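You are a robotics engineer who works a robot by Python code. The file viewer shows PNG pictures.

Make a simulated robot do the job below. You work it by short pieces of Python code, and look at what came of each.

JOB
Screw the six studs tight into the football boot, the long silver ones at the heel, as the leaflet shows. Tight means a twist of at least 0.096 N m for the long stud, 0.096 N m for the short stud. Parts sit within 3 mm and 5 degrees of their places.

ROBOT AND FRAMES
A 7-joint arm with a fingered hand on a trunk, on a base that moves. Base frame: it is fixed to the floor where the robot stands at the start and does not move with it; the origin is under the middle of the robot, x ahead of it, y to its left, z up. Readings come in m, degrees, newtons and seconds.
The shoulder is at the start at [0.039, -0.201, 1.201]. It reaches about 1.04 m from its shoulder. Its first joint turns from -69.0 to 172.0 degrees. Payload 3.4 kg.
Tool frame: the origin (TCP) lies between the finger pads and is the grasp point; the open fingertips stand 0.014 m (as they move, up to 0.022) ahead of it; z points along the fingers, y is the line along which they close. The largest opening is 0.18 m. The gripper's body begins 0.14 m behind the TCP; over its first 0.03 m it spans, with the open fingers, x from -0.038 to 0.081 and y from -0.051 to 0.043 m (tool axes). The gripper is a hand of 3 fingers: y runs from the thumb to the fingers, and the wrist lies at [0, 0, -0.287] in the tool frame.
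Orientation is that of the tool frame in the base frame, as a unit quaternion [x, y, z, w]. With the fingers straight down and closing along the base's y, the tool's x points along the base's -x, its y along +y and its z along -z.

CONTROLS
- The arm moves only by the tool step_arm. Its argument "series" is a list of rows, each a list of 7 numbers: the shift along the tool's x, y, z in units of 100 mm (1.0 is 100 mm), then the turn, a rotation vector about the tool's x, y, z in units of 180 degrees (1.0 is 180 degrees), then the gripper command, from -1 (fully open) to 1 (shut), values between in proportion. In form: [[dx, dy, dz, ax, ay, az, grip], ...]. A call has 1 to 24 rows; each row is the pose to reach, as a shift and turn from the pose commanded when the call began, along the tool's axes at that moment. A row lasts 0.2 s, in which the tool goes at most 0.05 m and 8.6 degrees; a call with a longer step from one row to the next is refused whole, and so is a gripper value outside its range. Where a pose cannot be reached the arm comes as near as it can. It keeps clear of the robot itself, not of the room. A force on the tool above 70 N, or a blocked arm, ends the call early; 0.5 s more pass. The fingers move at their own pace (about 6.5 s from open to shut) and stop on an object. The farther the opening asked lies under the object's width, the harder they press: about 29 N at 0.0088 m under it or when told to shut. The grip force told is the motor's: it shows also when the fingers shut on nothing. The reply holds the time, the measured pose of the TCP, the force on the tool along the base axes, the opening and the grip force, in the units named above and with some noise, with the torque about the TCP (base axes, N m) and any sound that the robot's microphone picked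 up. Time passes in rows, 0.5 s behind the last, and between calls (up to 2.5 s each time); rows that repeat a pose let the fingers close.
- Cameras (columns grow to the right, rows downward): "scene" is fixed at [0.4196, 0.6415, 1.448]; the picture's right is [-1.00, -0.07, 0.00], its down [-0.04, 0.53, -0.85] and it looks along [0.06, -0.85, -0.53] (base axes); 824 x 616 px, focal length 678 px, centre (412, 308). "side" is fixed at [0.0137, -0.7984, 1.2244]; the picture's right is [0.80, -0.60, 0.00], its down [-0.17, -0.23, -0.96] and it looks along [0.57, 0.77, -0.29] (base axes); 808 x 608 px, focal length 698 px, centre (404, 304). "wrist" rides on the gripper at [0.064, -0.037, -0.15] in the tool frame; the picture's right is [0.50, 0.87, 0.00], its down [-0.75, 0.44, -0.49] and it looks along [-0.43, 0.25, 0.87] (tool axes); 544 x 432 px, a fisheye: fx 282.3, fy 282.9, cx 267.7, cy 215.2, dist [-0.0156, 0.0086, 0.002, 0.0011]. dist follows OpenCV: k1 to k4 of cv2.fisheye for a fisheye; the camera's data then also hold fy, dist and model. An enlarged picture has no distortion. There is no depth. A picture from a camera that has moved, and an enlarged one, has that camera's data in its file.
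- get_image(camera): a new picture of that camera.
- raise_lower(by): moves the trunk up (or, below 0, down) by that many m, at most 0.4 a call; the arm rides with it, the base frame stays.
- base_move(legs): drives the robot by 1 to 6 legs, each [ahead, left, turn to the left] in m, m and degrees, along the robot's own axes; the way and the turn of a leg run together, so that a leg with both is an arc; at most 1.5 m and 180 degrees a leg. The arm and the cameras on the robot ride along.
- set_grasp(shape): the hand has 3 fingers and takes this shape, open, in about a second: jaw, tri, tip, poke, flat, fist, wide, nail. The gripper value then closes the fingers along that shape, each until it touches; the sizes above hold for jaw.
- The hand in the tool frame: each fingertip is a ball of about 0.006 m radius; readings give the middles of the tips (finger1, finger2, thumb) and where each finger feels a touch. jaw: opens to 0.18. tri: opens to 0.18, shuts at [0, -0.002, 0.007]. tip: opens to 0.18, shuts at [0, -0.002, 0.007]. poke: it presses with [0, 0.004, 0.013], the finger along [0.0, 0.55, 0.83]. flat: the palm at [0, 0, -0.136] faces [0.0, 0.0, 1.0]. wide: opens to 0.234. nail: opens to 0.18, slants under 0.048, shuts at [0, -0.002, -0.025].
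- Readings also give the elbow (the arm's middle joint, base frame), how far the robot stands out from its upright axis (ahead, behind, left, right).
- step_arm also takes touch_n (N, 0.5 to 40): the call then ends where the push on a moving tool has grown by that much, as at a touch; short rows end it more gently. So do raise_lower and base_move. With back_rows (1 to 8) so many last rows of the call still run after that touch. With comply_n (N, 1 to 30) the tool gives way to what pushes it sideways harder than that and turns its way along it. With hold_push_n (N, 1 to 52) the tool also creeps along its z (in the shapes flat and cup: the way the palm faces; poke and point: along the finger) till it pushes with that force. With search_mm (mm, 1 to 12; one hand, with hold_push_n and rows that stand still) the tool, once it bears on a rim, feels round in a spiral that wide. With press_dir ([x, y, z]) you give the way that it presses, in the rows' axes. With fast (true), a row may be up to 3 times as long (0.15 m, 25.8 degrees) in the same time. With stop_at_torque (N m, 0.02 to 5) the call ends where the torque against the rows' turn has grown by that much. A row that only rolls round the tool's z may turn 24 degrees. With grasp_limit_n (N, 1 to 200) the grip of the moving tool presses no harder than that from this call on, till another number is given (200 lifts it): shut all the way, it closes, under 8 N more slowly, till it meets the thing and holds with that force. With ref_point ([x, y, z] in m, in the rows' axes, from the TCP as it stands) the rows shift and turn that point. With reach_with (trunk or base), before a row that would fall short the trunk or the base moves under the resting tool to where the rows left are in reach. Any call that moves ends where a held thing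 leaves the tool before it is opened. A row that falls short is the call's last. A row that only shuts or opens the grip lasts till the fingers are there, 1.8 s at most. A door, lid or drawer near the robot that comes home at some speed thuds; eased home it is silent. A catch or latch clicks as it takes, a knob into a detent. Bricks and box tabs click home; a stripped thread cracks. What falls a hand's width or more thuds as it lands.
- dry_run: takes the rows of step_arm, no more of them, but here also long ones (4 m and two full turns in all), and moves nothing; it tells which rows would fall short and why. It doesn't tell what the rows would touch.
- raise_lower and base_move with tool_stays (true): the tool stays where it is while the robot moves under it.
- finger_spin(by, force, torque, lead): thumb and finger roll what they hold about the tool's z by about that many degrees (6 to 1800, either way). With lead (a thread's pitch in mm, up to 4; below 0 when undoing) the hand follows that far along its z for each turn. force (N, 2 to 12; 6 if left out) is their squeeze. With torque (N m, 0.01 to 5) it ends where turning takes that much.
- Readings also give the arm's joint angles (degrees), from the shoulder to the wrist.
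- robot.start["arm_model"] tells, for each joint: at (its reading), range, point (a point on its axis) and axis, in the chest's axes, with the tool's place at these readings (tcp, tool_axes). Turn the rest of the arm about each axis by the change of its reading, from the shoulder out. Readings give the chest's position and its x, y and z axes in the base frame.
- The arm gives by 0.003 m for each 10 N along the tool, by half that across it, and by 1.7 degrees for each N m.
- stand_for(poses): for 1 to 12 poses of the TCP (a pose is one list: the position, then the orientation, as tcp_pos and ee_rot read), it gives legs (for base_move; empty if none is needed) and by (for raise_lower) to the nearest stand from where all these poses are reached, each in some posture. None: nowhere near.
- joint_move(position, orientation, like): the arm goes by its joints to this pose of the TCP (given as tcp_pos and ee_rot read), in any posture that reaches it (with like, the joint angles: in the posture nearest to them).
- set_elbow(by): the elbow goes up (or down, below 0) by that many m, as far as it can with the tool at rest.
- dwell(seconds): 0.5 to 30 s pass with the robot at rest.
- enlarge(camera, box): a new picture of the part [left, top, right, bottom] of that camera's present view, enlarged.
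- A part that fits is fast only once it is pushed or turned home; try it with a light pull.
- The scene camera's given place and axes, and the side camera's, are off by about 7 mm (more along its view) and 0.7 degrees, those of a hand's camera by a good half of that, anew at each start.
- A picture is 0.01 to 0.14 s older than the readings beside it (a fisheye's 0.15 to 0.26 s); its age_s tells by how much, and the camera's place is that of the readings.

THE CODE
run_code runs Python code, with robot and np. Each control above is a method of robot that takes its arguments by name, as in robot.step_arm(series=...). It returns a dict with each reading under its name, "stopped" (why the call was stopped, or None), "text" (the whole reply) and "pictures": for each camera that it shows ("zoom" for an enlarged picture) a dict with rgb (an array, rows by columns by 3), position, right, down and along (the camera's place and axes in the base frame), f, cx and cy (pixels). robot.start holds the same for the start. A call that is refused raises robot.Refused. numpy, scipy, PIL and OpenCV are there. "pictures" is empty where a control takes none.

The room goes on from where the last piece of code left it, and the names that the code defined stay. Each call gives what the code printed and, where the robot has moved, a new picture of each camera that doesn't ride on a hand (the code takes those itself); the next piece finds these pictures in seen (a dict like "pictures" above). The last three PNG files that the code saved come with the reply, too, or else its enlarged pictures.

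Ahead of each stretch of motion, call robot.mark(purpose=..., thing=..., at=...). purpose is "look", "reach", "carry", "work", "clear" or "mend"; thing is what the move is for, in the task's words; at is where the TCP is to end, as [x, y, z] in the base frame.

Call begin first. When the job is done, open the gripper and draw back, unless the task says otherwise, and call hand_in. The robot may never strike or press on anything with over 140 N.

Request:
begin()

```text
The code runs in /workdir/runs/start0.
clock: 0.0
tcp_pos: [0.3816, -0.4533, 1.1983]
ee_rot: [0.0, 1.0, 0.001, -0.001]
ft_force: [-0.3, 1.4, 0.6]
moment: [0.03, 0.0, 0.0]
grip_width: 0.1801
grasp_force: 0.0
shape: jaw
fingertips: [[0.0825, 0.0479, 0.0069], [-0.0834, 0.0477, 0.0067], [0.0008, -0.0968, 0.0067]]
joint angles: [12.7, 123.7, 2.9, 95.1, -55.5, 98.5, 95.8]
elbow: [0.0381, -0.5173, 1.4185]
trunk travel left (down, up): [-0.309, 0.234]
robot x, y, heading: [-0.0004, 0.0018, 0.0]
stands out: [0.475, 0.256, 0.238, 0.608]
chest position: [0.0218, -0.007, 1.2015]
chest axes: [[0.9978, 0.0004, -0.0665], [0.0, 1.0, 0.0058], [0.0665, -0.0058, 0.9978]]
at 0 s; pictures: scene, side
```

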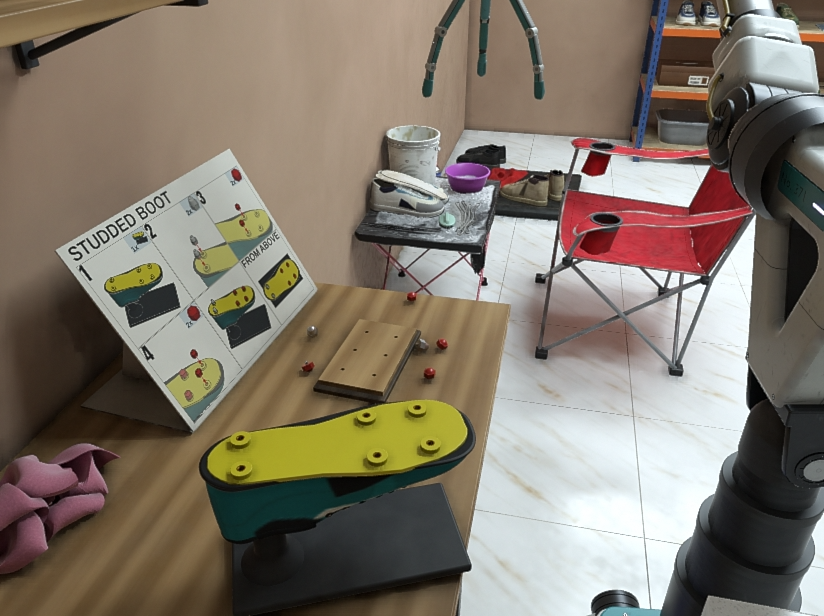

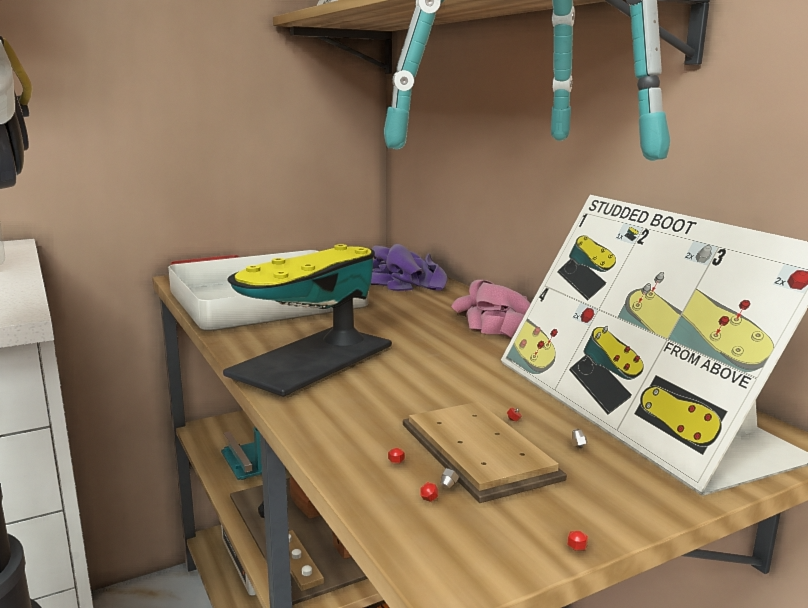

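```python
from PIL import Image
import json
print({k:v for k,v in robot.start.items() if k not in('pictures',)})
def save(p,name):
    Image.fromarray(p['rgb']).save(name)
r=robot.enlarge(camera='side',box=[490,180,808,500]); save(r['pictures']['zoom'],'a.png')
print({k:v for k,v in r['pictures']['zoom'].items() if k!='rgb'}, r['pictures']['zoom']['rgb'].shape)
r=robot.enlarge(camera='side',box=[370,380,620,570]); save(r['pictures']['zoom'],'b.png')
r=robot.enlarge(camera='scene',box=[280,270,470,410]); save(r['pictures']['zoom'],'c.png')
```

```text
{'stopped': None, 'text': 'clock: 0.0\ntcp_pos: [0.3816, -0.4533, 1.1983]\nee_rot: [0.0, 1.0, 0.001, -0.001]\nft_force: [-0.3, 1.4, 0.6]\nmoment: [0.03, 0.0, 0.0]\ngrip_width: 0.1801\ngrasp_force: 0.0\nshape: jaw\nfingertips: [[0.0825, 0.0479, 0.0069], [-0.0834, 0.0477, 0.0067], [0.0008, -0.0968, 0.0067]]\njoint angles: [12.7, 123.7, 2.9, 95.1, -55.5, 98.5, 95.8]\nelbow: [0.0381, -0.5173, 1.4185]\ntrunk travel left (down, up): [-0.309, 0.234]\nrobot x, y, heading: [-0.0004, 0.0018, 0.0]\nstands out: [0.475, 0.256, 0.238, 0.608]\nchest position: [0.0218, -0.007, 1.2015]\nchest axes: [[0.9978, 0.0004, -0.0665], [0.0, 1.0, 0.0058], [0.0665, -0.0058, 0.9978]]', 'clock': 0.0, 'tcp_pos': [0.3816, -0.4533, 1.1983], 'ee_rot': [0.0, 1.0, 0.001, -0.001], 'ft_force': [-0.3, 1.4, 0.6], 'moment': [0.03, 0.0, 0.0], 'grip_width': 0.1801, 'grasp_force': 0.0, 'shape': 'jaw', 'fingertips': [[0.0825, 0.0479, 0.0069], [-0.0834, 0.0477, 0.0067], [0.0008, -0.0968, 0.0067]], 'joint angles': [12.7, 123.7, 2.9, 95.1, -55.5, 98.5, 95.8], 'elbow': [0.0381, -0.5173, 1.4185], 'trunk travel left (down, up)': [-0.309, 0.234], 'robot x, y, heading': [-0.0004, 0.0018, 0.0], 'stands out': [0.475, 0.256, 0.238, 0.608], 'chest position': [0.0218, -0.007, 1.2015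], 'chest axes': [[0.9978, 0.0004, -0.0665], [0.0, 1.0, 0.0058], [0.0665, -0.0058, 0.9978]], 'arm_model': {'at': [12.7, 123.72, 2.88, 95.06, -55.53, 98.52, 95.8], 'range': [[-66.0, 170.0], [-23.0, 147.0], [-147.0, 147.0], [2.0, 144.0], [-164.0, 164.0], [-115.0, 115.0], [-172.0, 172.0]], 'point': [[0.0179, -0.1191, 0.0012], [0.0179, -0.194, 0.0016], [0.0036, -0.2896, 0.0647], [0.0014, -0.5119, 0.2202], [0.1106, -0.5267, 0.2626], [0.3387, -0.436, 0.3128], [0.3424, -0.4366, 0.2579]], 'axis': [[-0.0004, -1.0, 0.0058], [-0.9752, -0.0009, -0.2215], [-0.1233, -0.8285, 0.5462], [-0.2328, 0.5592, 0.7957], [0.9718, 0.102, 0.2126], [-0.1007, 0.9948, -0.0172], [0.0669, -0.0105, -0.9977]], 'slides': [False, False, False, False, False, False, False], 'tcp': [0.3579, -0.439, 0.0262], 'tool_axes': [[-0.9978, -0.0006, -0.0669], [0.0001, 0.9999, -0.0105], [0.0669, -0.0105, -0.9977]]}}
{'position': array([ 0.0137, -0.7984,  1.2244]), 'right': array([ 0.8002, -0.5998,  0.    ]), 'down': array([-0.1749, -0.2333, -0.9566]), 'along': array([ 0.5737,  0.7654, -0.2916]), 'f': 1325.8, 'cx': 40.4, 'cy': 235.6, 'age_s': 0.112} (608, 808, 3)
at 0 s; pictures: a.png, b.png, c.png
```

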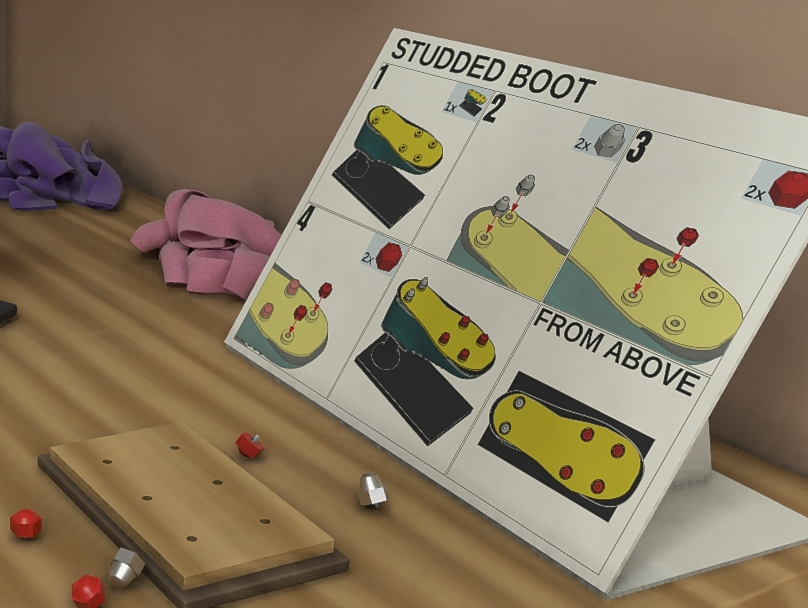

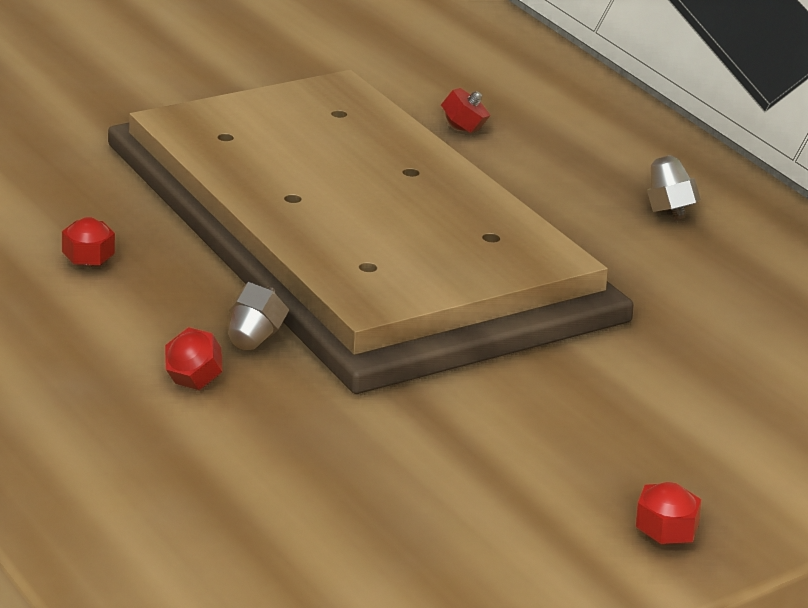

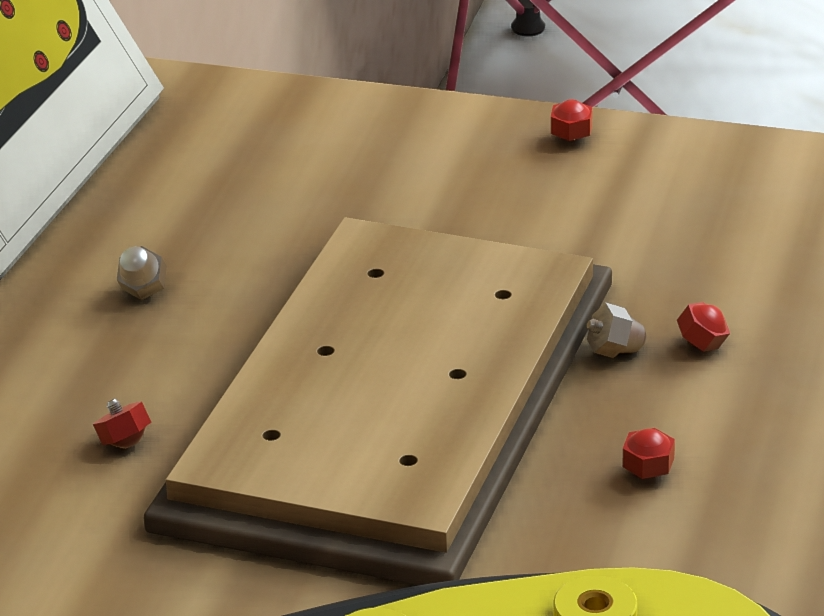

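```python
import cv2
P0=robot.start['pictures']
spx={'side':{'L1':(579,438),'L2':(449,478),'R1':(396,455),'R2':(429,492),'R3':(577,540),'R4':(514,414)},
     'scene':{'L1':(312,331),'L2':(422,345),'R1':(429,373),'R2':(442,344),'R3':(411,296),'R4':(308,367)}}
Z={}
for cam in spx:
    for k,(u,v) in spx[cam].items():
        w=20
        r=robot.enlarge(camera=cam,box=[u-w*4/3,v-w,u+w*4/3,v+w])
        Z[cam,k]=r['pictures']['zoom']
print({k:v for k,v in Z['side','L1'].items() if k!='rgb'},Z['side','L1']['rgb'].shape)
for cam in spx:
    ims=[]
    for k in spx[cam]:
        im=Z[cam,k]['rgb']; h,w=im.shape[:2]
        im=np.ascontiguousarray(im[h//2-220:h//2+220,w//2-220:w//2+220])
        cv2.putText(im,k,(5,25),0,0.8,(255,255,255),2)
        ims.append(im)
    Image.fromarray(np.vstack([np.hstack(ims[:3]),np.hstack(ims[3:])])).save(cam+'_studs.png')
```

```text
{'position': array([ 0.0137, -0.7984,  1.2244]), 'right': array([ 0.8002, -0.5998,  0.    ]), 'down': array([-0.1749, -0.2333, -0.9566]), 'along': array([ 0.5737,  0.7654, -0.2916]), 'f': 10558.2, 'cx': -2243.9, 'cy': -1723.6, 'age_s': 0.112} (608, 808, 3)
at 0 s; pictures: side_studs.png, scene_studs.png
```

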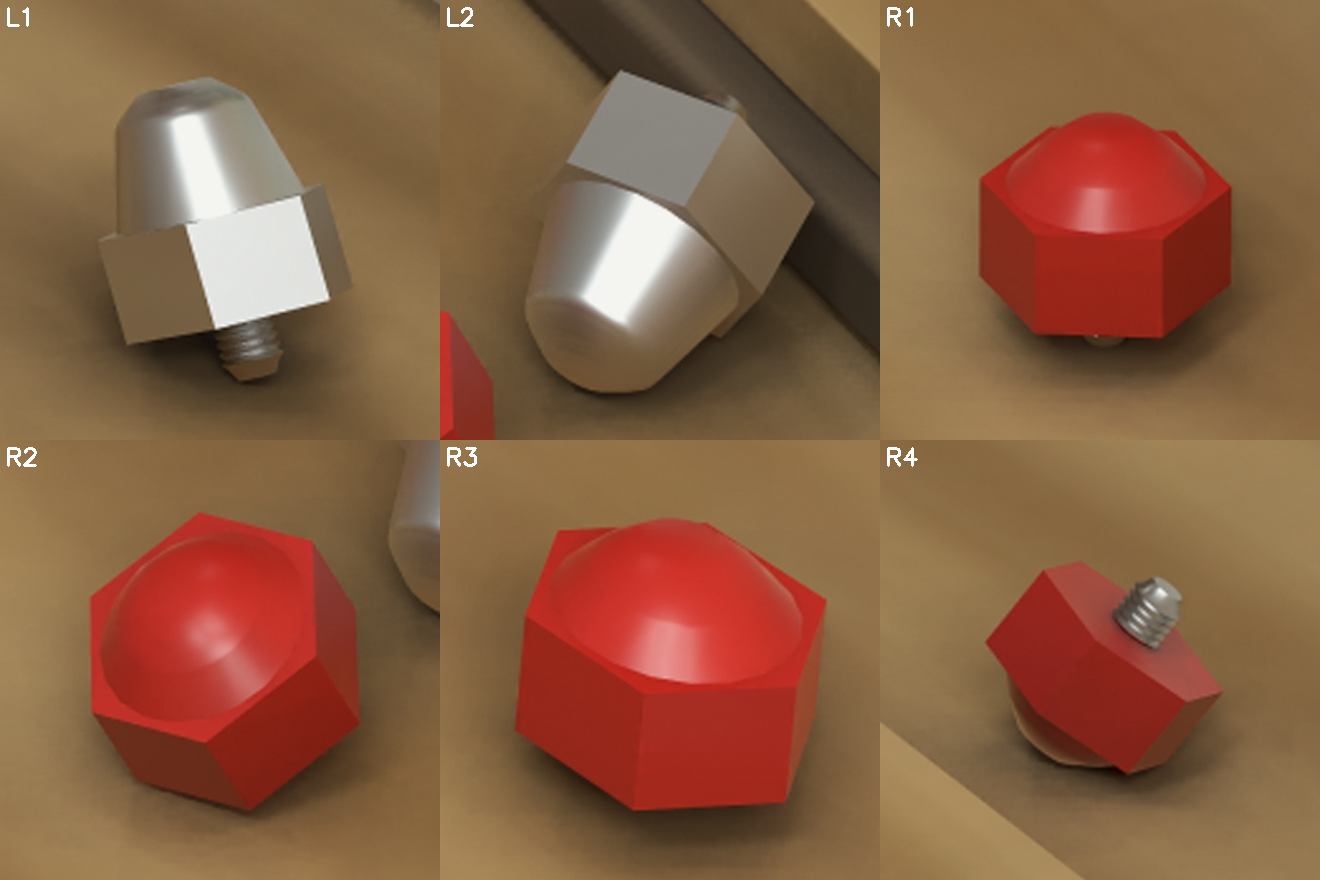

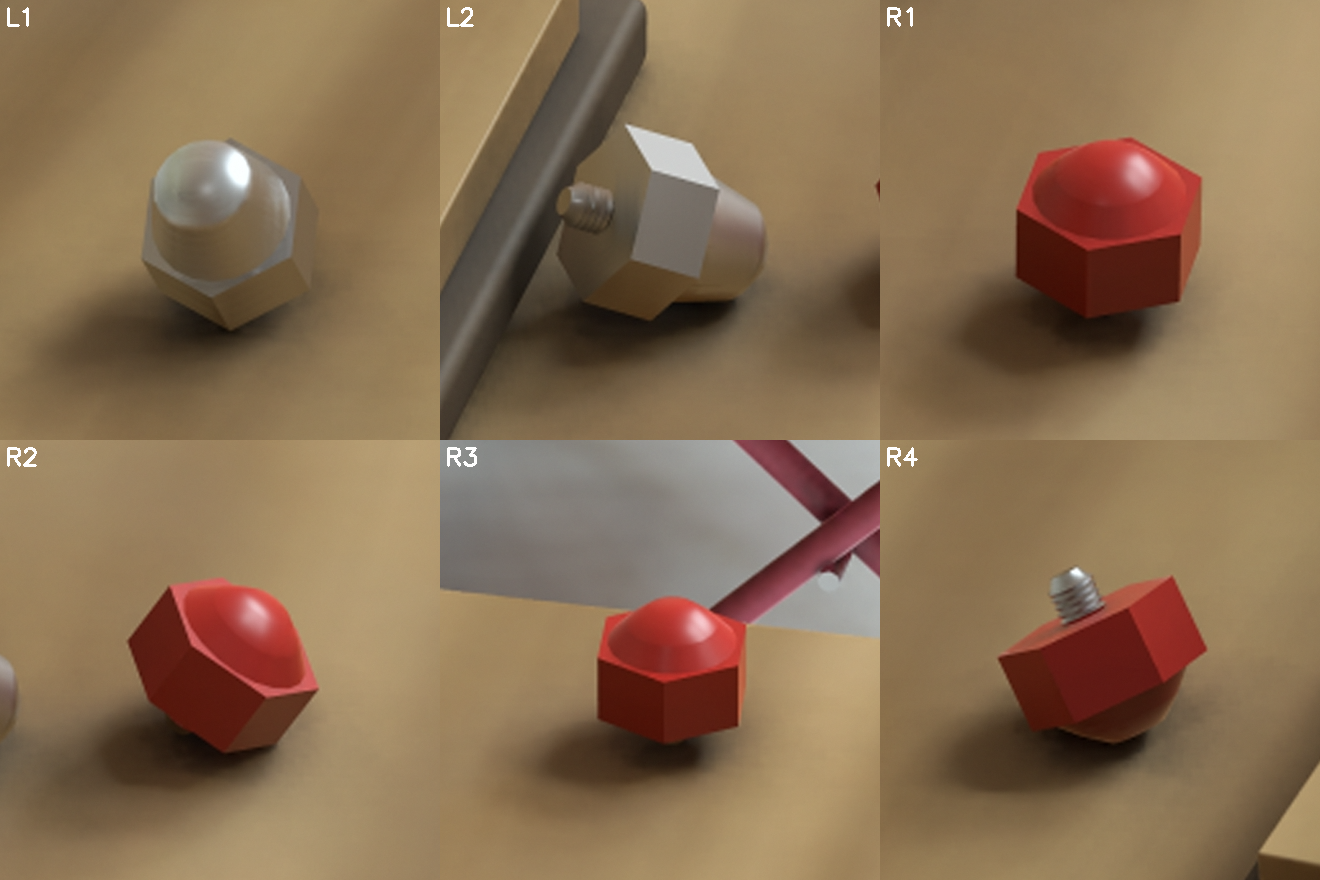

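```python
r=robot.enlarge(camera='side',box=[220,210,384,333]); Z['side','boot']=r['pictures']['zoom']; save(Z['side','boot'],'a.png')
r=robot.enlarge(camera='scene',box=[195,340,485,557]); Z['scene','boot']=r['pictures']['zoom']; save(Z['scene','boot'],'b.png')
r=robot.get_image(camera='wrist'); W0=r['pictures']['wrist']; save(W0,'c.png')
print({k:v for k,v in W0.items() if k!='rgb'})
for c in P0: print({k:v for k,v in P0[c].items() if k!='rgb'})
print(r['text'])
```

```text
{'position': array([ 0.3183, -0.4894,  1.349 ]), 'right': array([-0.4996,  0.8662,  0.001 ]), 'down': array([0.7541, 0.4343, 0.4927]), 'along': array([ 0.4264,  0.247 , -0.8702]), 'f': 282.3, 'cx': 267.7, 'cy': 215.2, 'fy': 282.9, 'dist': array([-0.0156,  0.0086,  0.002 ,  0.0011]), 'model': 'fisheye', 'age_s': 0.212}
{'position': array([0.4196, 0.6415, 1.448 ]), 'right': array([-0.9973, -0.0736,  0.    ]), 'down': array([-0.0388,  0.5251, -0.8501]), 'along': array([ 0.0626, -0.8478, -0.5266]), 'f': 677.7, 'cx': 412.0, 'cy': 308.0, 'age_s': 0.138}
{'position': array([ 0.3183, -0.4894,  1.349 ]), 'right': array([-0.4996,  0.8662,  0.001 ]), 'down': array([0.7541, 0.4343, 0.4927]), 'along': array([ 0.4264,  0.247 , -0.8702]), 'f': 282.3, 'cx': 267.7, 'cy': 215.2, 'fy': 282.9, 'dist': array([-0.0156,  0.0086,  0.002 ,  0.0011]), 'model': 'fisheye', 'age_s': 0.212}
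{'position': array([ 0.0137, -0.7984,  1.2244]), 'right': array([ 0.8002, -0.5998,  0.    ]), 'down': array([-0.1749, -0.2333, -0.9566]), 'along': array([ 0.5737,  0.7654, -0.2916]), 'f': 697.8, 'cx': 404.0, 'cy': 304.0, 'age_s': 0.112}
taken
at 0 s; pictures: a.png, b.png, c.png
```

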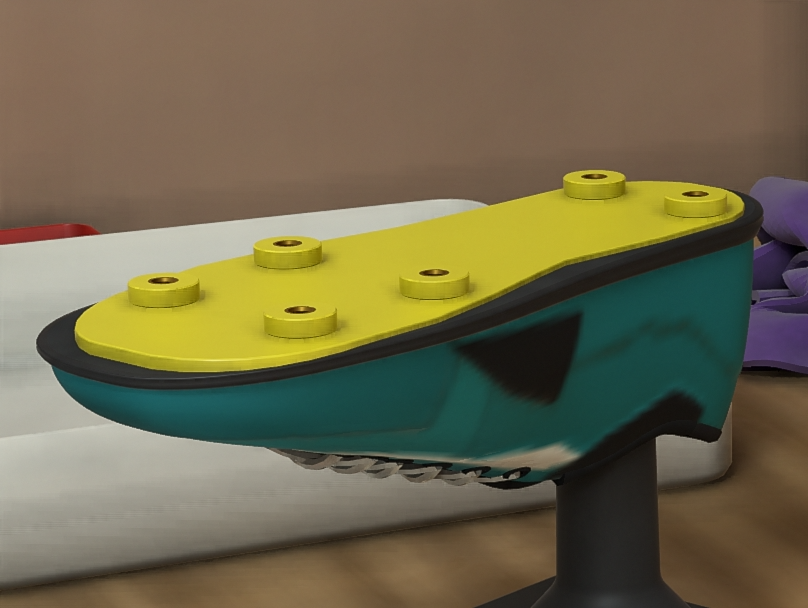

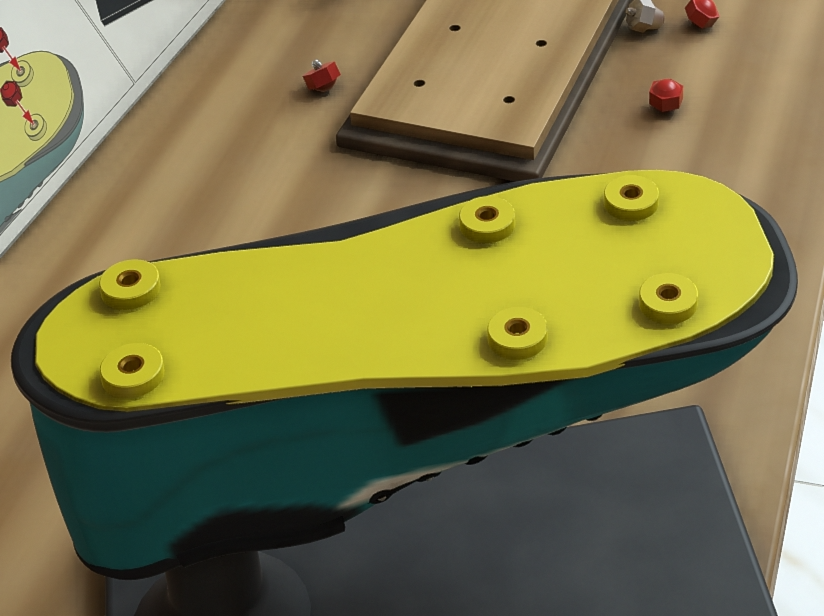

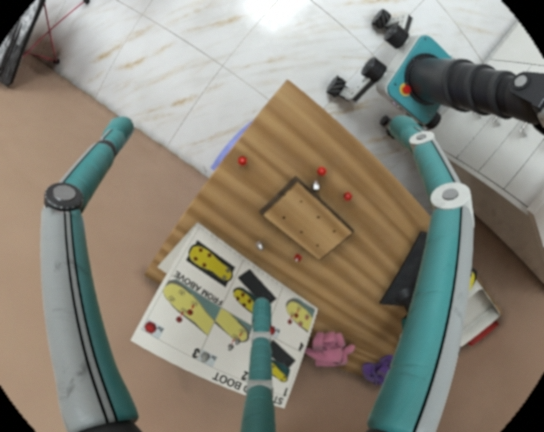

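```python
from scipy.spatial.transform import Rotation as Rot
from scipy.optimize import least_squares
np.set_printoptions(precision=4,suppress=True,linewidth=160)
def nrm(p,u,v): return np.array([(u-p['cx'])/p['f'],(v-p['cy'])/p.get('fy',p['f'])])
def Rc(p):
    M=np.array([p['right'],p['down'],p['along']]).T
    U,_,V=np.linalg.svd(M); return U@V
def zoom(cam,u,v,w):
    asp={'side':808/608,'scene':824/616,'wrist':544/432}[cam]
    return robot.enlarge(camera=cam,box=[float(u-w*asp),float(v-w),float(u+w*asp),float(v+w)])['pictures']['zoom']
Z['side','board']=robot.enlarge(camera='side',box=[400,390,570,518])['pictures']['zoom']
Z['scene','board']=robot.enlarge(camera='scene',box=[300,308,434,408])['pictures']['zoom']
Z['wrist','board']=zoom('wrist',305,213,55)
print({k:v for k,v in Z['wrist','board'].items() if k!='rgb'},Z['wrist','board']['rgb'].shape)
save(Z['side','board'],'a.png');save(Z['scene','board'],'b.png');save(Z['wrist','board'],'c.png')
```

```text
{'position': array([ 0.3183, -0.4894,  1.349 ]), 'right': array([-0.4996,  0.8662,  0.001 ]), 'down': array([0.7541, 0.4343, 0.4927]), 'along': array([ 0.4264,  0.247 , -0.8702]), 'f': 1047.2, 'cx': 120.8, 'cy': 280.8, 'age_s': 0.212} (544, 544, 3)
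at 0 s; pictures: a.png, b.png, c.png
```

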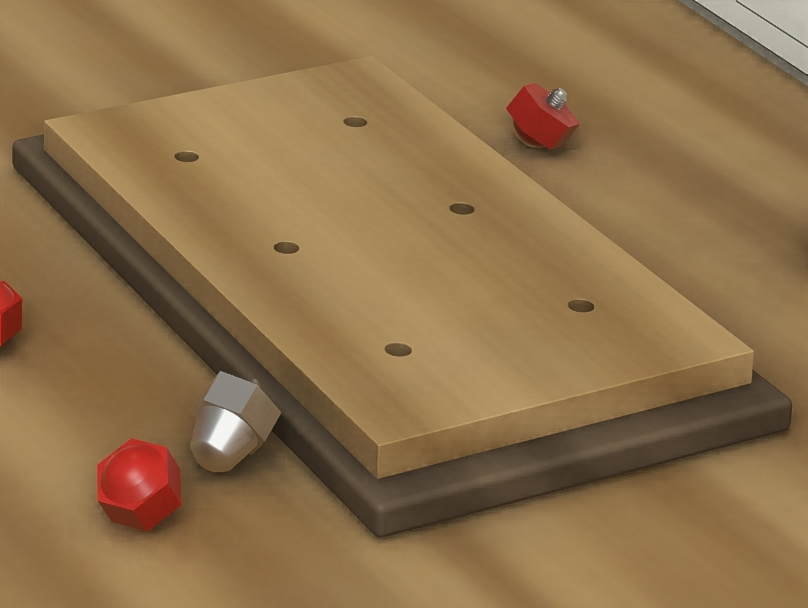

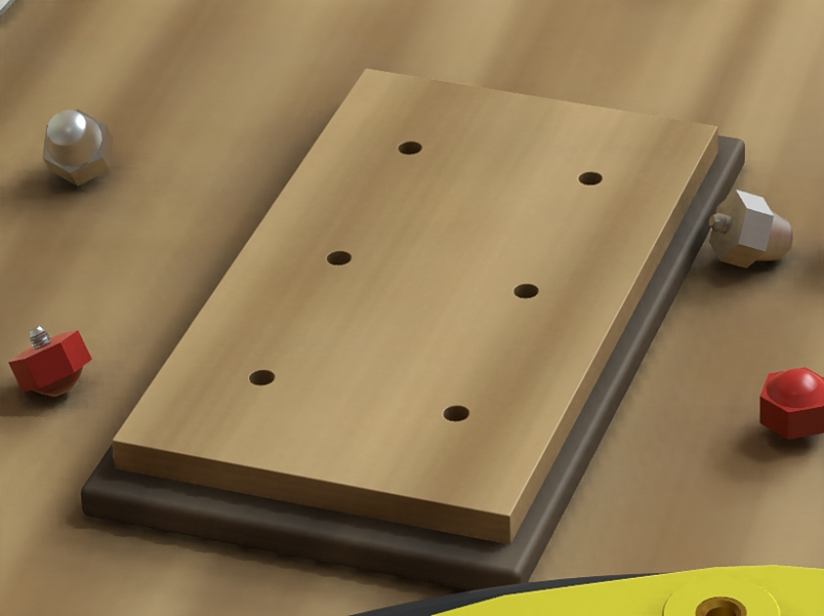

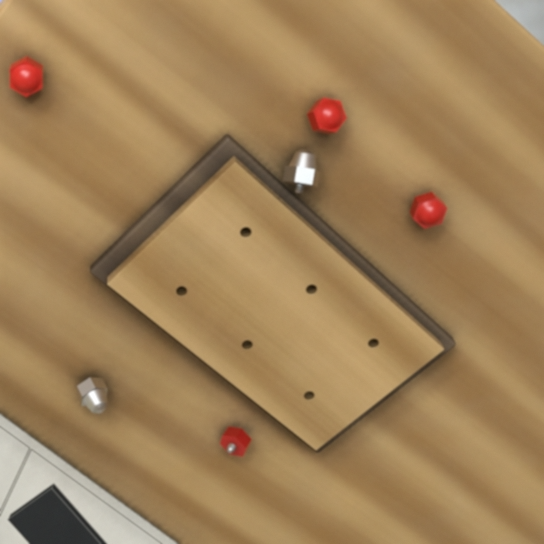

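```python
def proj(p,X):
    q=(np.atleast_2d(X)-p['position'])@Rc(p)
    return np.c_[p['cx']+p['f']*q[:,0]/q[:,2],p['cy']+p.get('fy',p['f'])*q[:,1]/q[:,2]]
def tips_world(r):
    return np.array(r['tcp_pos'])+Rot.from_quat(r['ee_rot']).apply(np.array(r['fingertips']))
TW=tips_world(robot.start); print(TW)
ims=[]
for cam in('side','scene'):
    for i in range(3):
        u,v=proj(P0[cam],TW[i])[0]
        z=zoom(cam,u,v-5,40 if cam=='side' else 20); Z[cam,'tip%d'%i]=z
        im=z['rgb'].copy(); q=proj(z,TW[i])[0]
        d=((TW[i]-z['position'])@z['along'])
        cv2.circle(im,(int(q[0]),int(q[1])),int(z['f']*0.006/d),(255,0,0),1); cv2.drawMarker(im,(int(q[0]),int(q[1])),(255,0,0),0,10)
        print(cam,i,q-[200,100],z['f']*0.001/d)
        ims.append(im[100:500,200:600])
Image.fromarray(np.vstack([np.hstack(ims[:3]),np.hstack(ims[3:])])).save('a.png')
sock0={'scene':dict(H1=(128.5,278.5),H2=(131,364),M1=(487,213.5),M2=(517.5,326.5),T1=(631,191.5),T2=(668.5,292)),
 'side':dict(H1=(695,194),H2=(594,176.5),M1=(434,272.5),M2=(287,243.5),T1=(300,310),T2=(163,280.5))}
for cam,fn in(('side','b.png'),('scene','c.png')):
    ims=[]
    for k,(u,v) in sock0[cam].items():
        n=nrm(Z[cam,'boot'],u,v); U=n*P0[cam]['f']+[P0[cam]['cx'],P0[cam]['cy']]
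        z=zoom(cam,U[0],U[1],14 if cam=='side' else 20); Z[cam,k]=z
        ims.append(z['rgb'][100:500,200:600])
    Image.fromarray(np.vstack([np.hstack(ims[:3]),np.hstack(ims[3:])])).save(fn)
```

```text
[[ 0.2991 -0.4054  1.1917]
 [ 0.465  -0.4056  1.1915]
 [ 0.3808 -0.5501  1.1914]]
side 0 [204.1573 241.8179] 11.185956532065722
side 1 [204.1178 242.2428] 9.31761478274982
side 2 [204.1194 242.4517] 12.925652664922612
scene 0 [211.1335 284.5326] 10.281633056645068
scene 1 [211.6296 284.7841] 10.17512370211381
scene 2 [212.2529 285.1415] 9.13083431892752
at 0 s; pictures: a.png, b.png, c.png
```

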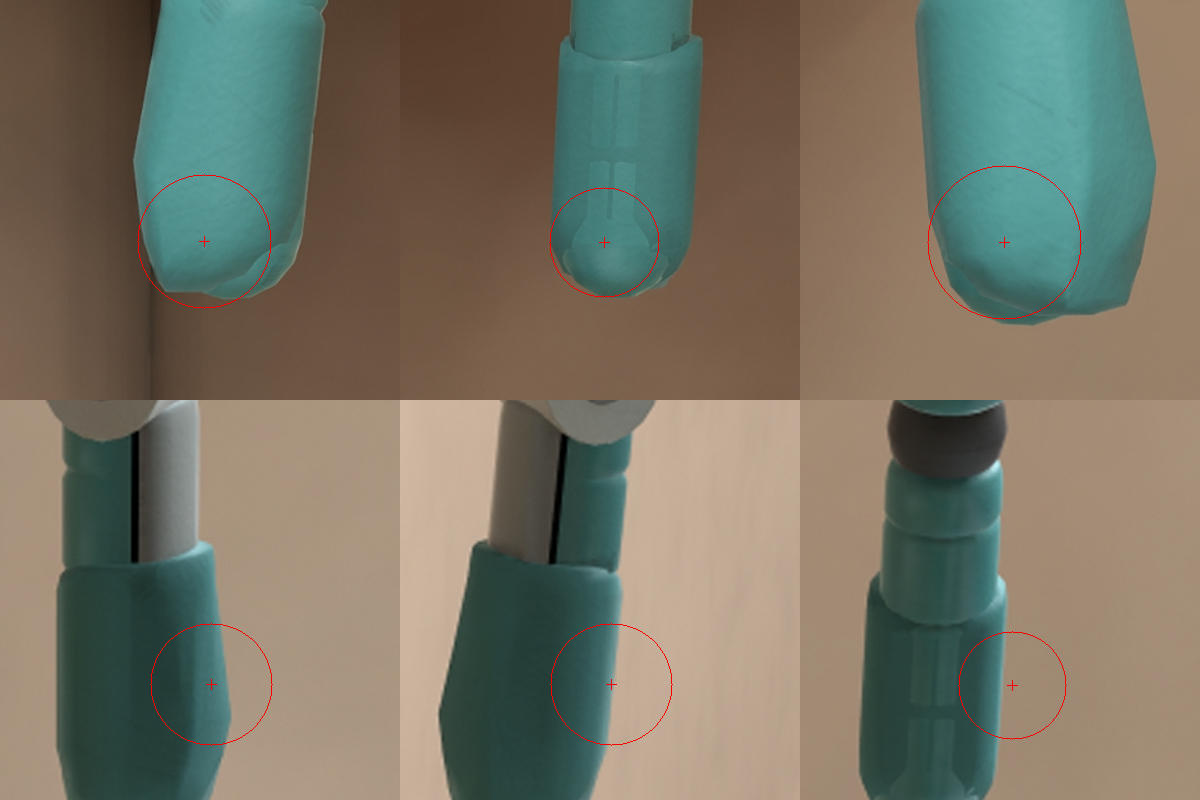

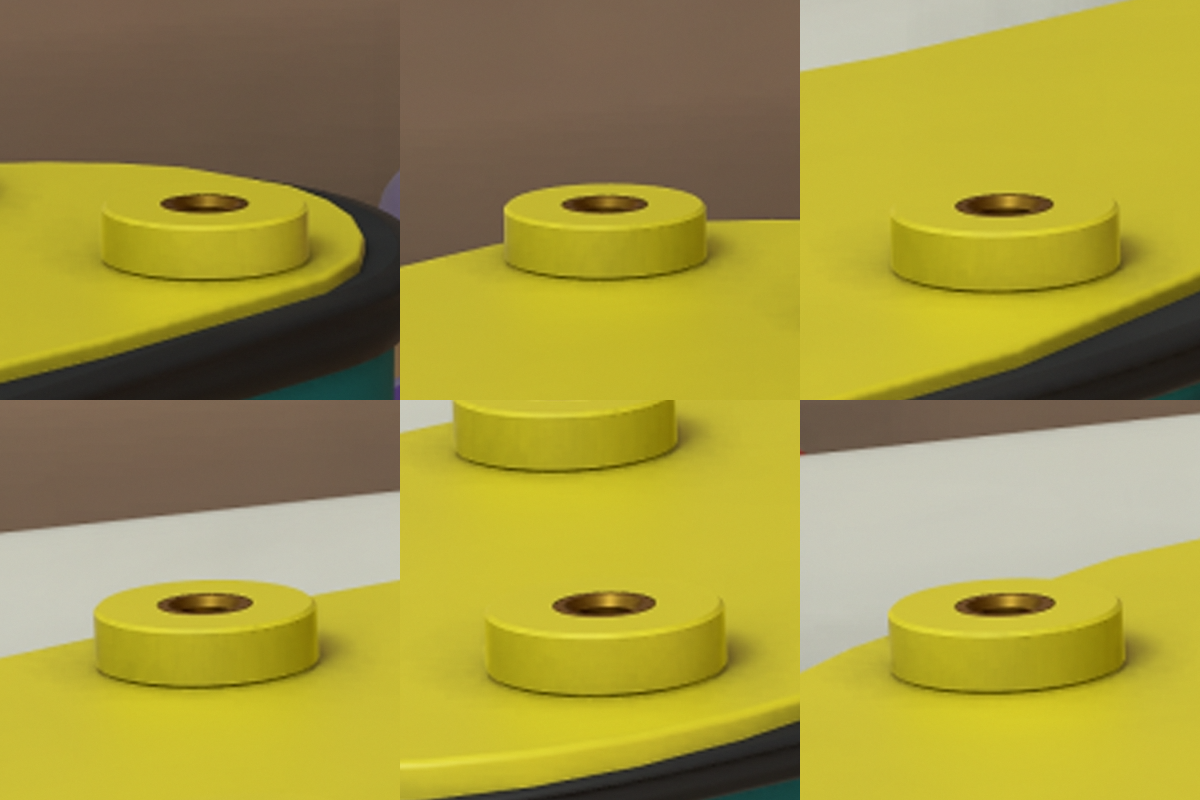

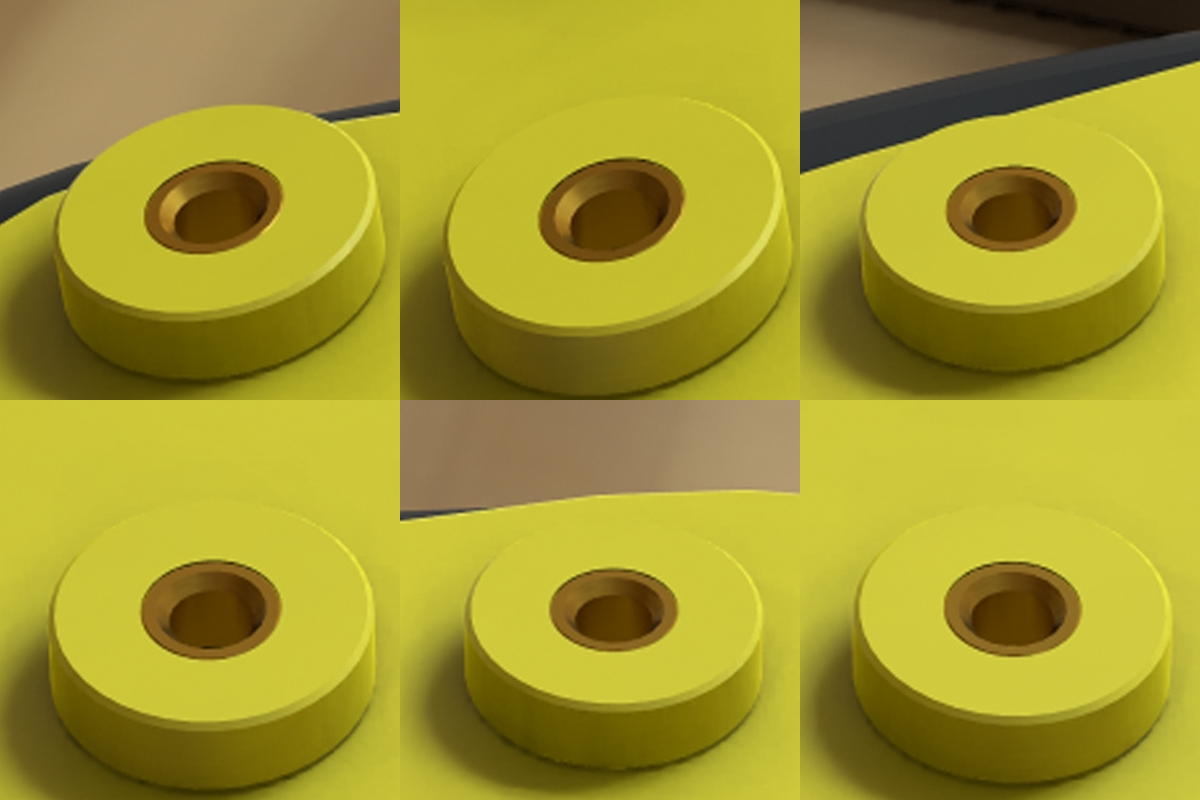

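```python
ims=[]
for i in range(3):
    u,v=proj(P0['scene'],TW[i])[0]
    z=zoom('scene',u-4,v+4,20); Z['scene','tip%d'%i]=z
    ims.append(z['rgb'][100:500,200:600])
def gam(im,g=0.6): return (255*(im/255.)**g).astype(np.uint8)
Image.fromarray(gam(np.hstack(ims))).save('a.png')
ims=[]
for (u,v) in [(402,127),(262,305),(121,127)]:
    z=zoom('wrist',u,v,22); ims.append(z['rgb']); print({k:v for k,v in z.items() if k!='rgb'})
    Z['wrist','tip%d'%(len(ims)-1)]=z
    i=len(ims)-1; im=z['rgb'].copy(); q=proj(z,TW[i])[0]; d=((TW[i]-z['position'])@z['along']); print(q,z['f']*0.001/d)
    cv2.circle(im,(int(q[0]),int(q[1])),int(z['f']*0.006/d),(255,0,0),1); ims[-1]=im
Image.fromarray(np.hstack(ims)).save('b.png')
z=robot.enlarge(camera='side',box=[370,0,690,200])['pictures']['zoom']; save(z,'c.png')
```

```text
{'position': array([ 0.3183, -0.4894,  1.349 ]), 'right': array([-0.4996,  0.8662,  0.001 ]), 'down': array([0.7541, 0.4343, 0.4927]), 'along': array([ 0.4264,  0.247 , -0.8702]), 'f': 1892.3, 'cx': -768.1, 'cy': 954.8, 'age_s': 0.212}
[272.7192 251.8529] 12.659621809230268
{'position': array([ 0.3183, -0.4894,  1.349 ]), 'right': array([-0.4996,  0.8662,  0.001 ]), 'down': array([0.7541, 0.4343, 0.4927]), 'along': array([ 0.4264,  0.247 , -0.8702]), 'f': 2029.4, 'cx': 315.4, 'cy': -403.0, 'age_s': 0.212}
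[307.6027 236.5926] 9.212792775618903
{'position': array([ 0.3183, -0.4894,  1.349 ]), 'right': array([-0.4996,  0.8662,  0.001 ]), 'down': array([0.7541, 0.4343, 0.4927]), 'along': array([ 0.4264,  0.247 , -0.8702]), 'f': 1786.1, 'cx': 1364.3, 'cy': 929.7, 'age_s': 0.212}
[356.5244 246.8093] 12.004070428087083
at 0 s; pictures: a.png, b.png, c.png
```

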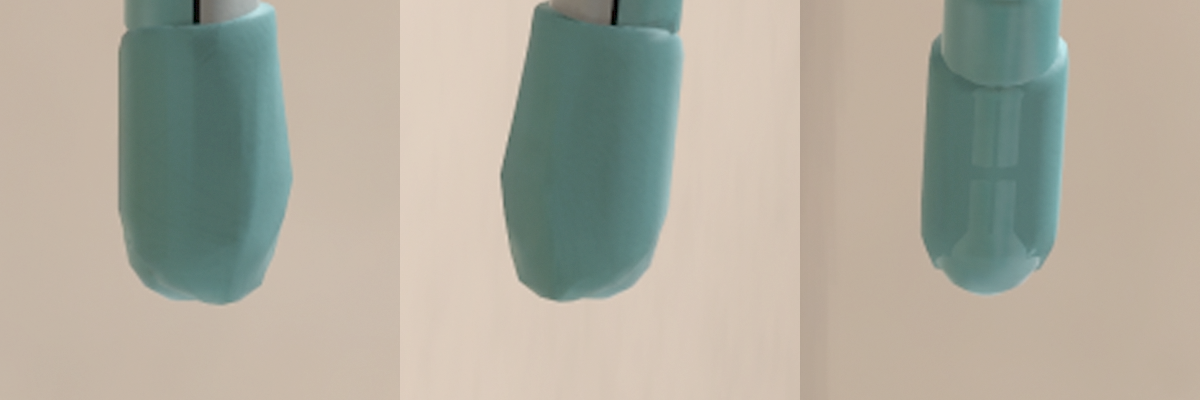

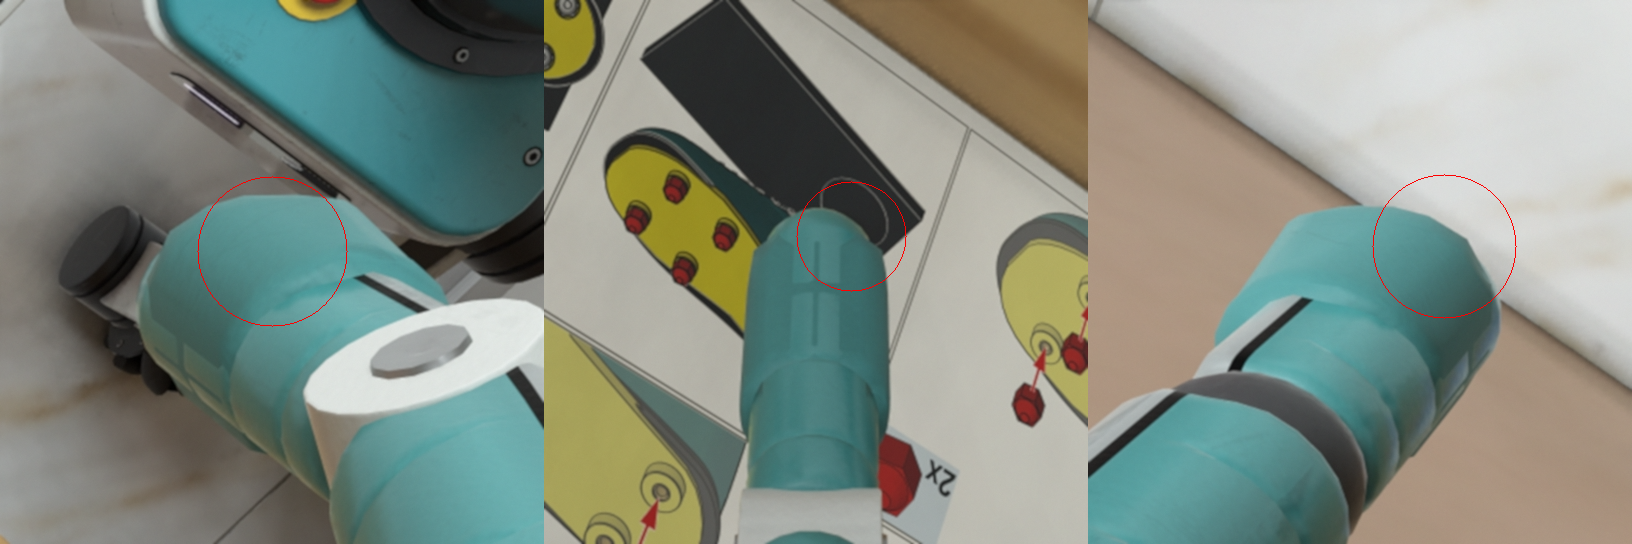

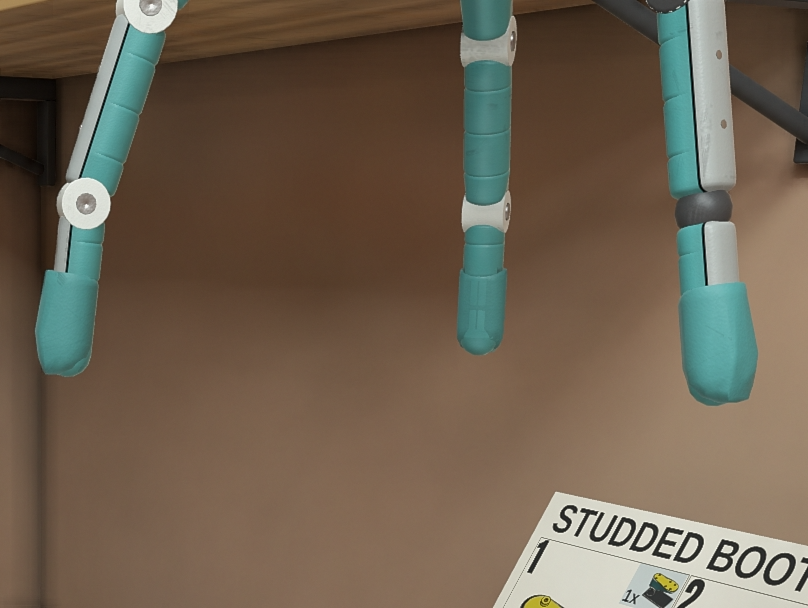

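```python
OBS=[] # (cam, picture meta, name, u, v, sigma_px)
def meta(p): return {k:v for k,v in p.items() if k!='rgb'}
def add(cam,p,name,u,v,s): OBS.append((cam,meta(p),name,u,v,s))
bh={'side':dict(a0=(398,349.5),a1=(286.5,247.5),a2=(186.5,156.5),b0=(581,305.5),b1=(461.5,208.5),b2=(355,121.5)),
'scene':dict(a0=(590,178),a1=(526,291),a2=(456,413),b0=(410,147.5),b1=(339,258),b2=(261.5,377.5)),
'wrist':dict(a0=(245.5,232),a1=(311.5,289),a2=(373.5,343),b0=(181.5,291),b1=(247,344.5),b2=(309,395))}
def darkc(im,u,v,w=22):
    u0,v0=int(u)-w,int(v)-w
    g=im[v0:v0+2*w+1,u0:u0+2*w+1,0].astype(float)
    bg=np.median(g); m=(g<bg*0.78).astype(np.uint8)
    n,l,st,c=cv2.connectedComponentsWithStats(m)
    i=l[w,w]
    return c[i]+[u0,v0]
for cam in bh:
    for k,(u,v) in bh[cam].items():
        c=darkc(Z[cam,'board']['rgb'],u,v,22 if cam!='wrist' else 12); print(cam,k,c-[u,v])
        add(cam,Z[cam,'board'],k,c[0]+.5,c[1]+.5,0.6 if cam!='wrist' else 0.4)
for cam in('side','scene'):
    for k in sock0[cam]:
        im=Z[cam,k]['rgb'].astype(float)
        m=((im[...,1]<0.86*im[...,0])&(im[...,2]<0.6*im[...,0])|(im[...,0]<70)).astype(np.uint8)
        m=cv2.morphologyEx(m,cv2.MORPH_CLOSE,np.ones((5,5)))
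        cs,_=cv2.findContours(m,cv2.RETR_LIST,cv2.CHAIN_APPROX_NONE)
        h,w=m.shape
        cs=[c for c in cs if cv2.pointPolygonTest(c,(w/2,h/2),False)>=0 and 500<cv2.contourArea(c)<20000]
        e=cv2.fitEllipse(max(cs,key=cv2.contourArea)); print(cam,k,np.array(e[0])-[200,100],np.array(e[1]))
        add(cam,Z[cam,k],k,e[0][0]+.5,e[0][1]+.5,1.5)
KNOWN={}
for i in range(3): KNOWN['tip%d'%i]=TW[i]
for i,(u,v,s) in enumerate([(232,231,7),(216,241,4),(223,247,8)]): add('side',Z['side','tip%d'%i],'tip%d'%i,u+200,v+100,s)
for i,(u,v,s) in enumerate([(187,239,7),(193,238,7),(188,239,4)]): add('scene',Z['scene','tip%d'%i],'tip%d'%i,u+200,v+100,s)
add('wrist',Z['wrist','tip1'],'tip1',818-544,263,5)
add('wrist',Z['wrist','tip0'],'tip0',232,290,15)
add('wrist',Z['wrist','tip2'],'tip2',1410-1088,295,15)
CAL={c:np.zeros(6) for c in('side','scene','wrist')}
def corr(cam,p,cal=None):
    c=(cal or CAL)[cam]; R=Rc(p); q=dict(p)
    q['position']=p['position']+R@c[:3]; R2=R@Rot.from_rotvec(c[3:]).as_matrix()
    q['right'],q['down'],q['along']=R2.T; return q
def ray(p,u,v):
    d=Rc(p)@np.r_[nrm(p,u,v),1]; return p['position'],d/np.linalg.norm(d)
def tri(rays):
    A=0;b=0
    for o,d in rays:
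        M=np.eye(3)-np.outer(d,d);A=A+M;b=b+M@o
    X=np.linalg.solve(A,b)
    return X,[np.linalg.norm(np.cross(X-o,d)) for o,d in rays]
EXTRA=[]
def bundle(verbose=True):
    global PT
    names=sorted({o[2] for o in OBS}-set(KNOWN))
    X0=[tri([ray(corr(o[0],o[1]),o[3],o[4]) for o in OBS if o[2]==n])[0] for n in names]
    cams=list(CAL)
    def un(x):
        return {c:x[6*i:6*i+6] for i,c in enumerate(cams)},dict(KNOWN,**{n:x[18+3*i:21+3*i] for i,n in enumerate(names)})
    def f(x):
        cal,pt=un(x);res=[]
        for cam,p,n,u,v,s in OBS: res+=list((proj(corr(cam,p,cal),pt[n])[0]-[u,v])/s)
        for c in cams:
            k=0.55 if c=='wrist' else 1
            res+=list(cal[c]/(k*np.array([.005,.005,.008,.008,.008,.008])))
        for g in(['a0','a1','a2','b0','b1','b2'],['H1','H2','M1','M2','T1','T2']):
            z=np.array([pt[n][2] for n in g]);res+=list((z-z.mean())/0.0001)
        for e in EXTRA: res+=list(e(pt))
        return np.array(res)
    s=least_squares(f,np.r_[np.concatenate([CAL[c] for c in cams]),np.ravel(X0)],x_scale=0.001)
    cal,PT=un(s.x);CAL.update(cal)
    sd=np.sqrt(np.diag(np.linalg.inv(s.jac.T@s.jac)))
    if verbose:
        print('cost',s.cost,len(s.fun));print(CAL)
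        for i,n in enumerate(names): print(n,PT[n],sd[18+3*i:21+3*i]*1000)
        for i,o in enumerate(OBS):
            if np.abs(s.fun[2*i:2*i+2]).max()>1.5: print(o[0],o[2],s.fun[2*i:2*i+2])
bundle()
```

```text
side a0 [-0.2954 -0.0623]
side a1 [-0.6618 -0.0477]
side a2 [-0.4485  0.0155]
side b0 [-0.3242  0.1406]
side b1 [-0.1119 -0.0023]
side b2 [-0.1067  0.2921]
scene a0 [0.1211 0.0547]
scene a1 [-0.1541 -0.3219]
scene a2 [0.1317 0.1287]
scene b0 [-0.3098  0.1235]
scene b1 [-0.2482 -0.3617]
scene b2 [ 0.0864 -0.2623]
wrist a0 [-0.1915 -0.5106]
wrist a1 [-0.4425 -0.4828]
wrist a2 [-0.4737 -0.7105]
wrist b0 [-0.5118 -0.6588]
wrist b1 [-0.1818 -0.4351]
wrist b2 [-0.4848 -0.1212]
side H1 [204.1186 203.3597] [18.2761 86.0103]
side H2 [204.2852 204.1849] [17.2192 85.3158]
side M1 [203.6748 204.9841] [22.2069 96.7713]
side M2 [204.3919 203.7318] [20.7427 93.6654]
side T1 [203.8304 204.1458] [ 23.9711 102.4032]
side T2 [204.3181 204.5337] [22.7034 98.6934]
scene H1 [213.2367 207.2109] [ 88.1002 140.2173]
scene H2 [211.3505 210.0336] [ 97.8682 147.8299]
scene M1 [210.6047 208.8208] [ 83.6512 129.1042]
scene M2 [210.5457 210.1246] [ 97.0156 139.0624]
scene T1 [213.3042 210.0464] [ 81.0216 126.8397]
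scene T2 [212.0643 209.1268] [ 92.7186 135.7608]
cost 5.537155532155091 108
{'side': array([-0.005 , -0.0002, -0.0019, -0.0029,  0.007 , -0.0056]), 'scene': array([ 0.0021, -0.0008, -0.0012,  0.0069,  0.0052,  0.0012]), 'wrist': array([ 0.0028, -0.002 , -0.0009,  0.0056,  0.0029,  0.0006])}
H1 [0.6275 0.1331 0.9749] [1.5207 2.2379 0.913 ]
H2 [0.6146 0.1751 0.9749] [1.57   2.3556 0.9259]
M1 [0.5034 0.0886 0.9749] [1.2815 2.1253 0.9038]
M2 [0.4852 0.1479 0.9749] [1.3726 2.3046 0.9237]
T1 [0.4501 0.0722 0.9749] [1.2108 2.0958 0.9006]
T2 [0.4333 0.1267 0.9749] [1.3031 2.2656 0.9196]
a0 [ 0.5073 -0.2931  0.8201] [0.7224 1.0428 1.1831]
a1 [ 0.5193 -0.2395  0.8201] [0.801  1.173  1.1855]
a2 [ 0.5312 -0.1859  0.8201] [0.8878 1.3156 1.1888]
b0 [ 0.5579 -0.3045  0.8201] [0.8127 1.0471 1.1839]
b1 [ 0.5699 -0.2509  0.8201] [0.8874 1.1709 1.1861]
b2 [ 0.5819 -0.1973  0.8201] [0.9704 1.3078 1.1892]
at 0 s; pictures: none, as the robot has not moved
```

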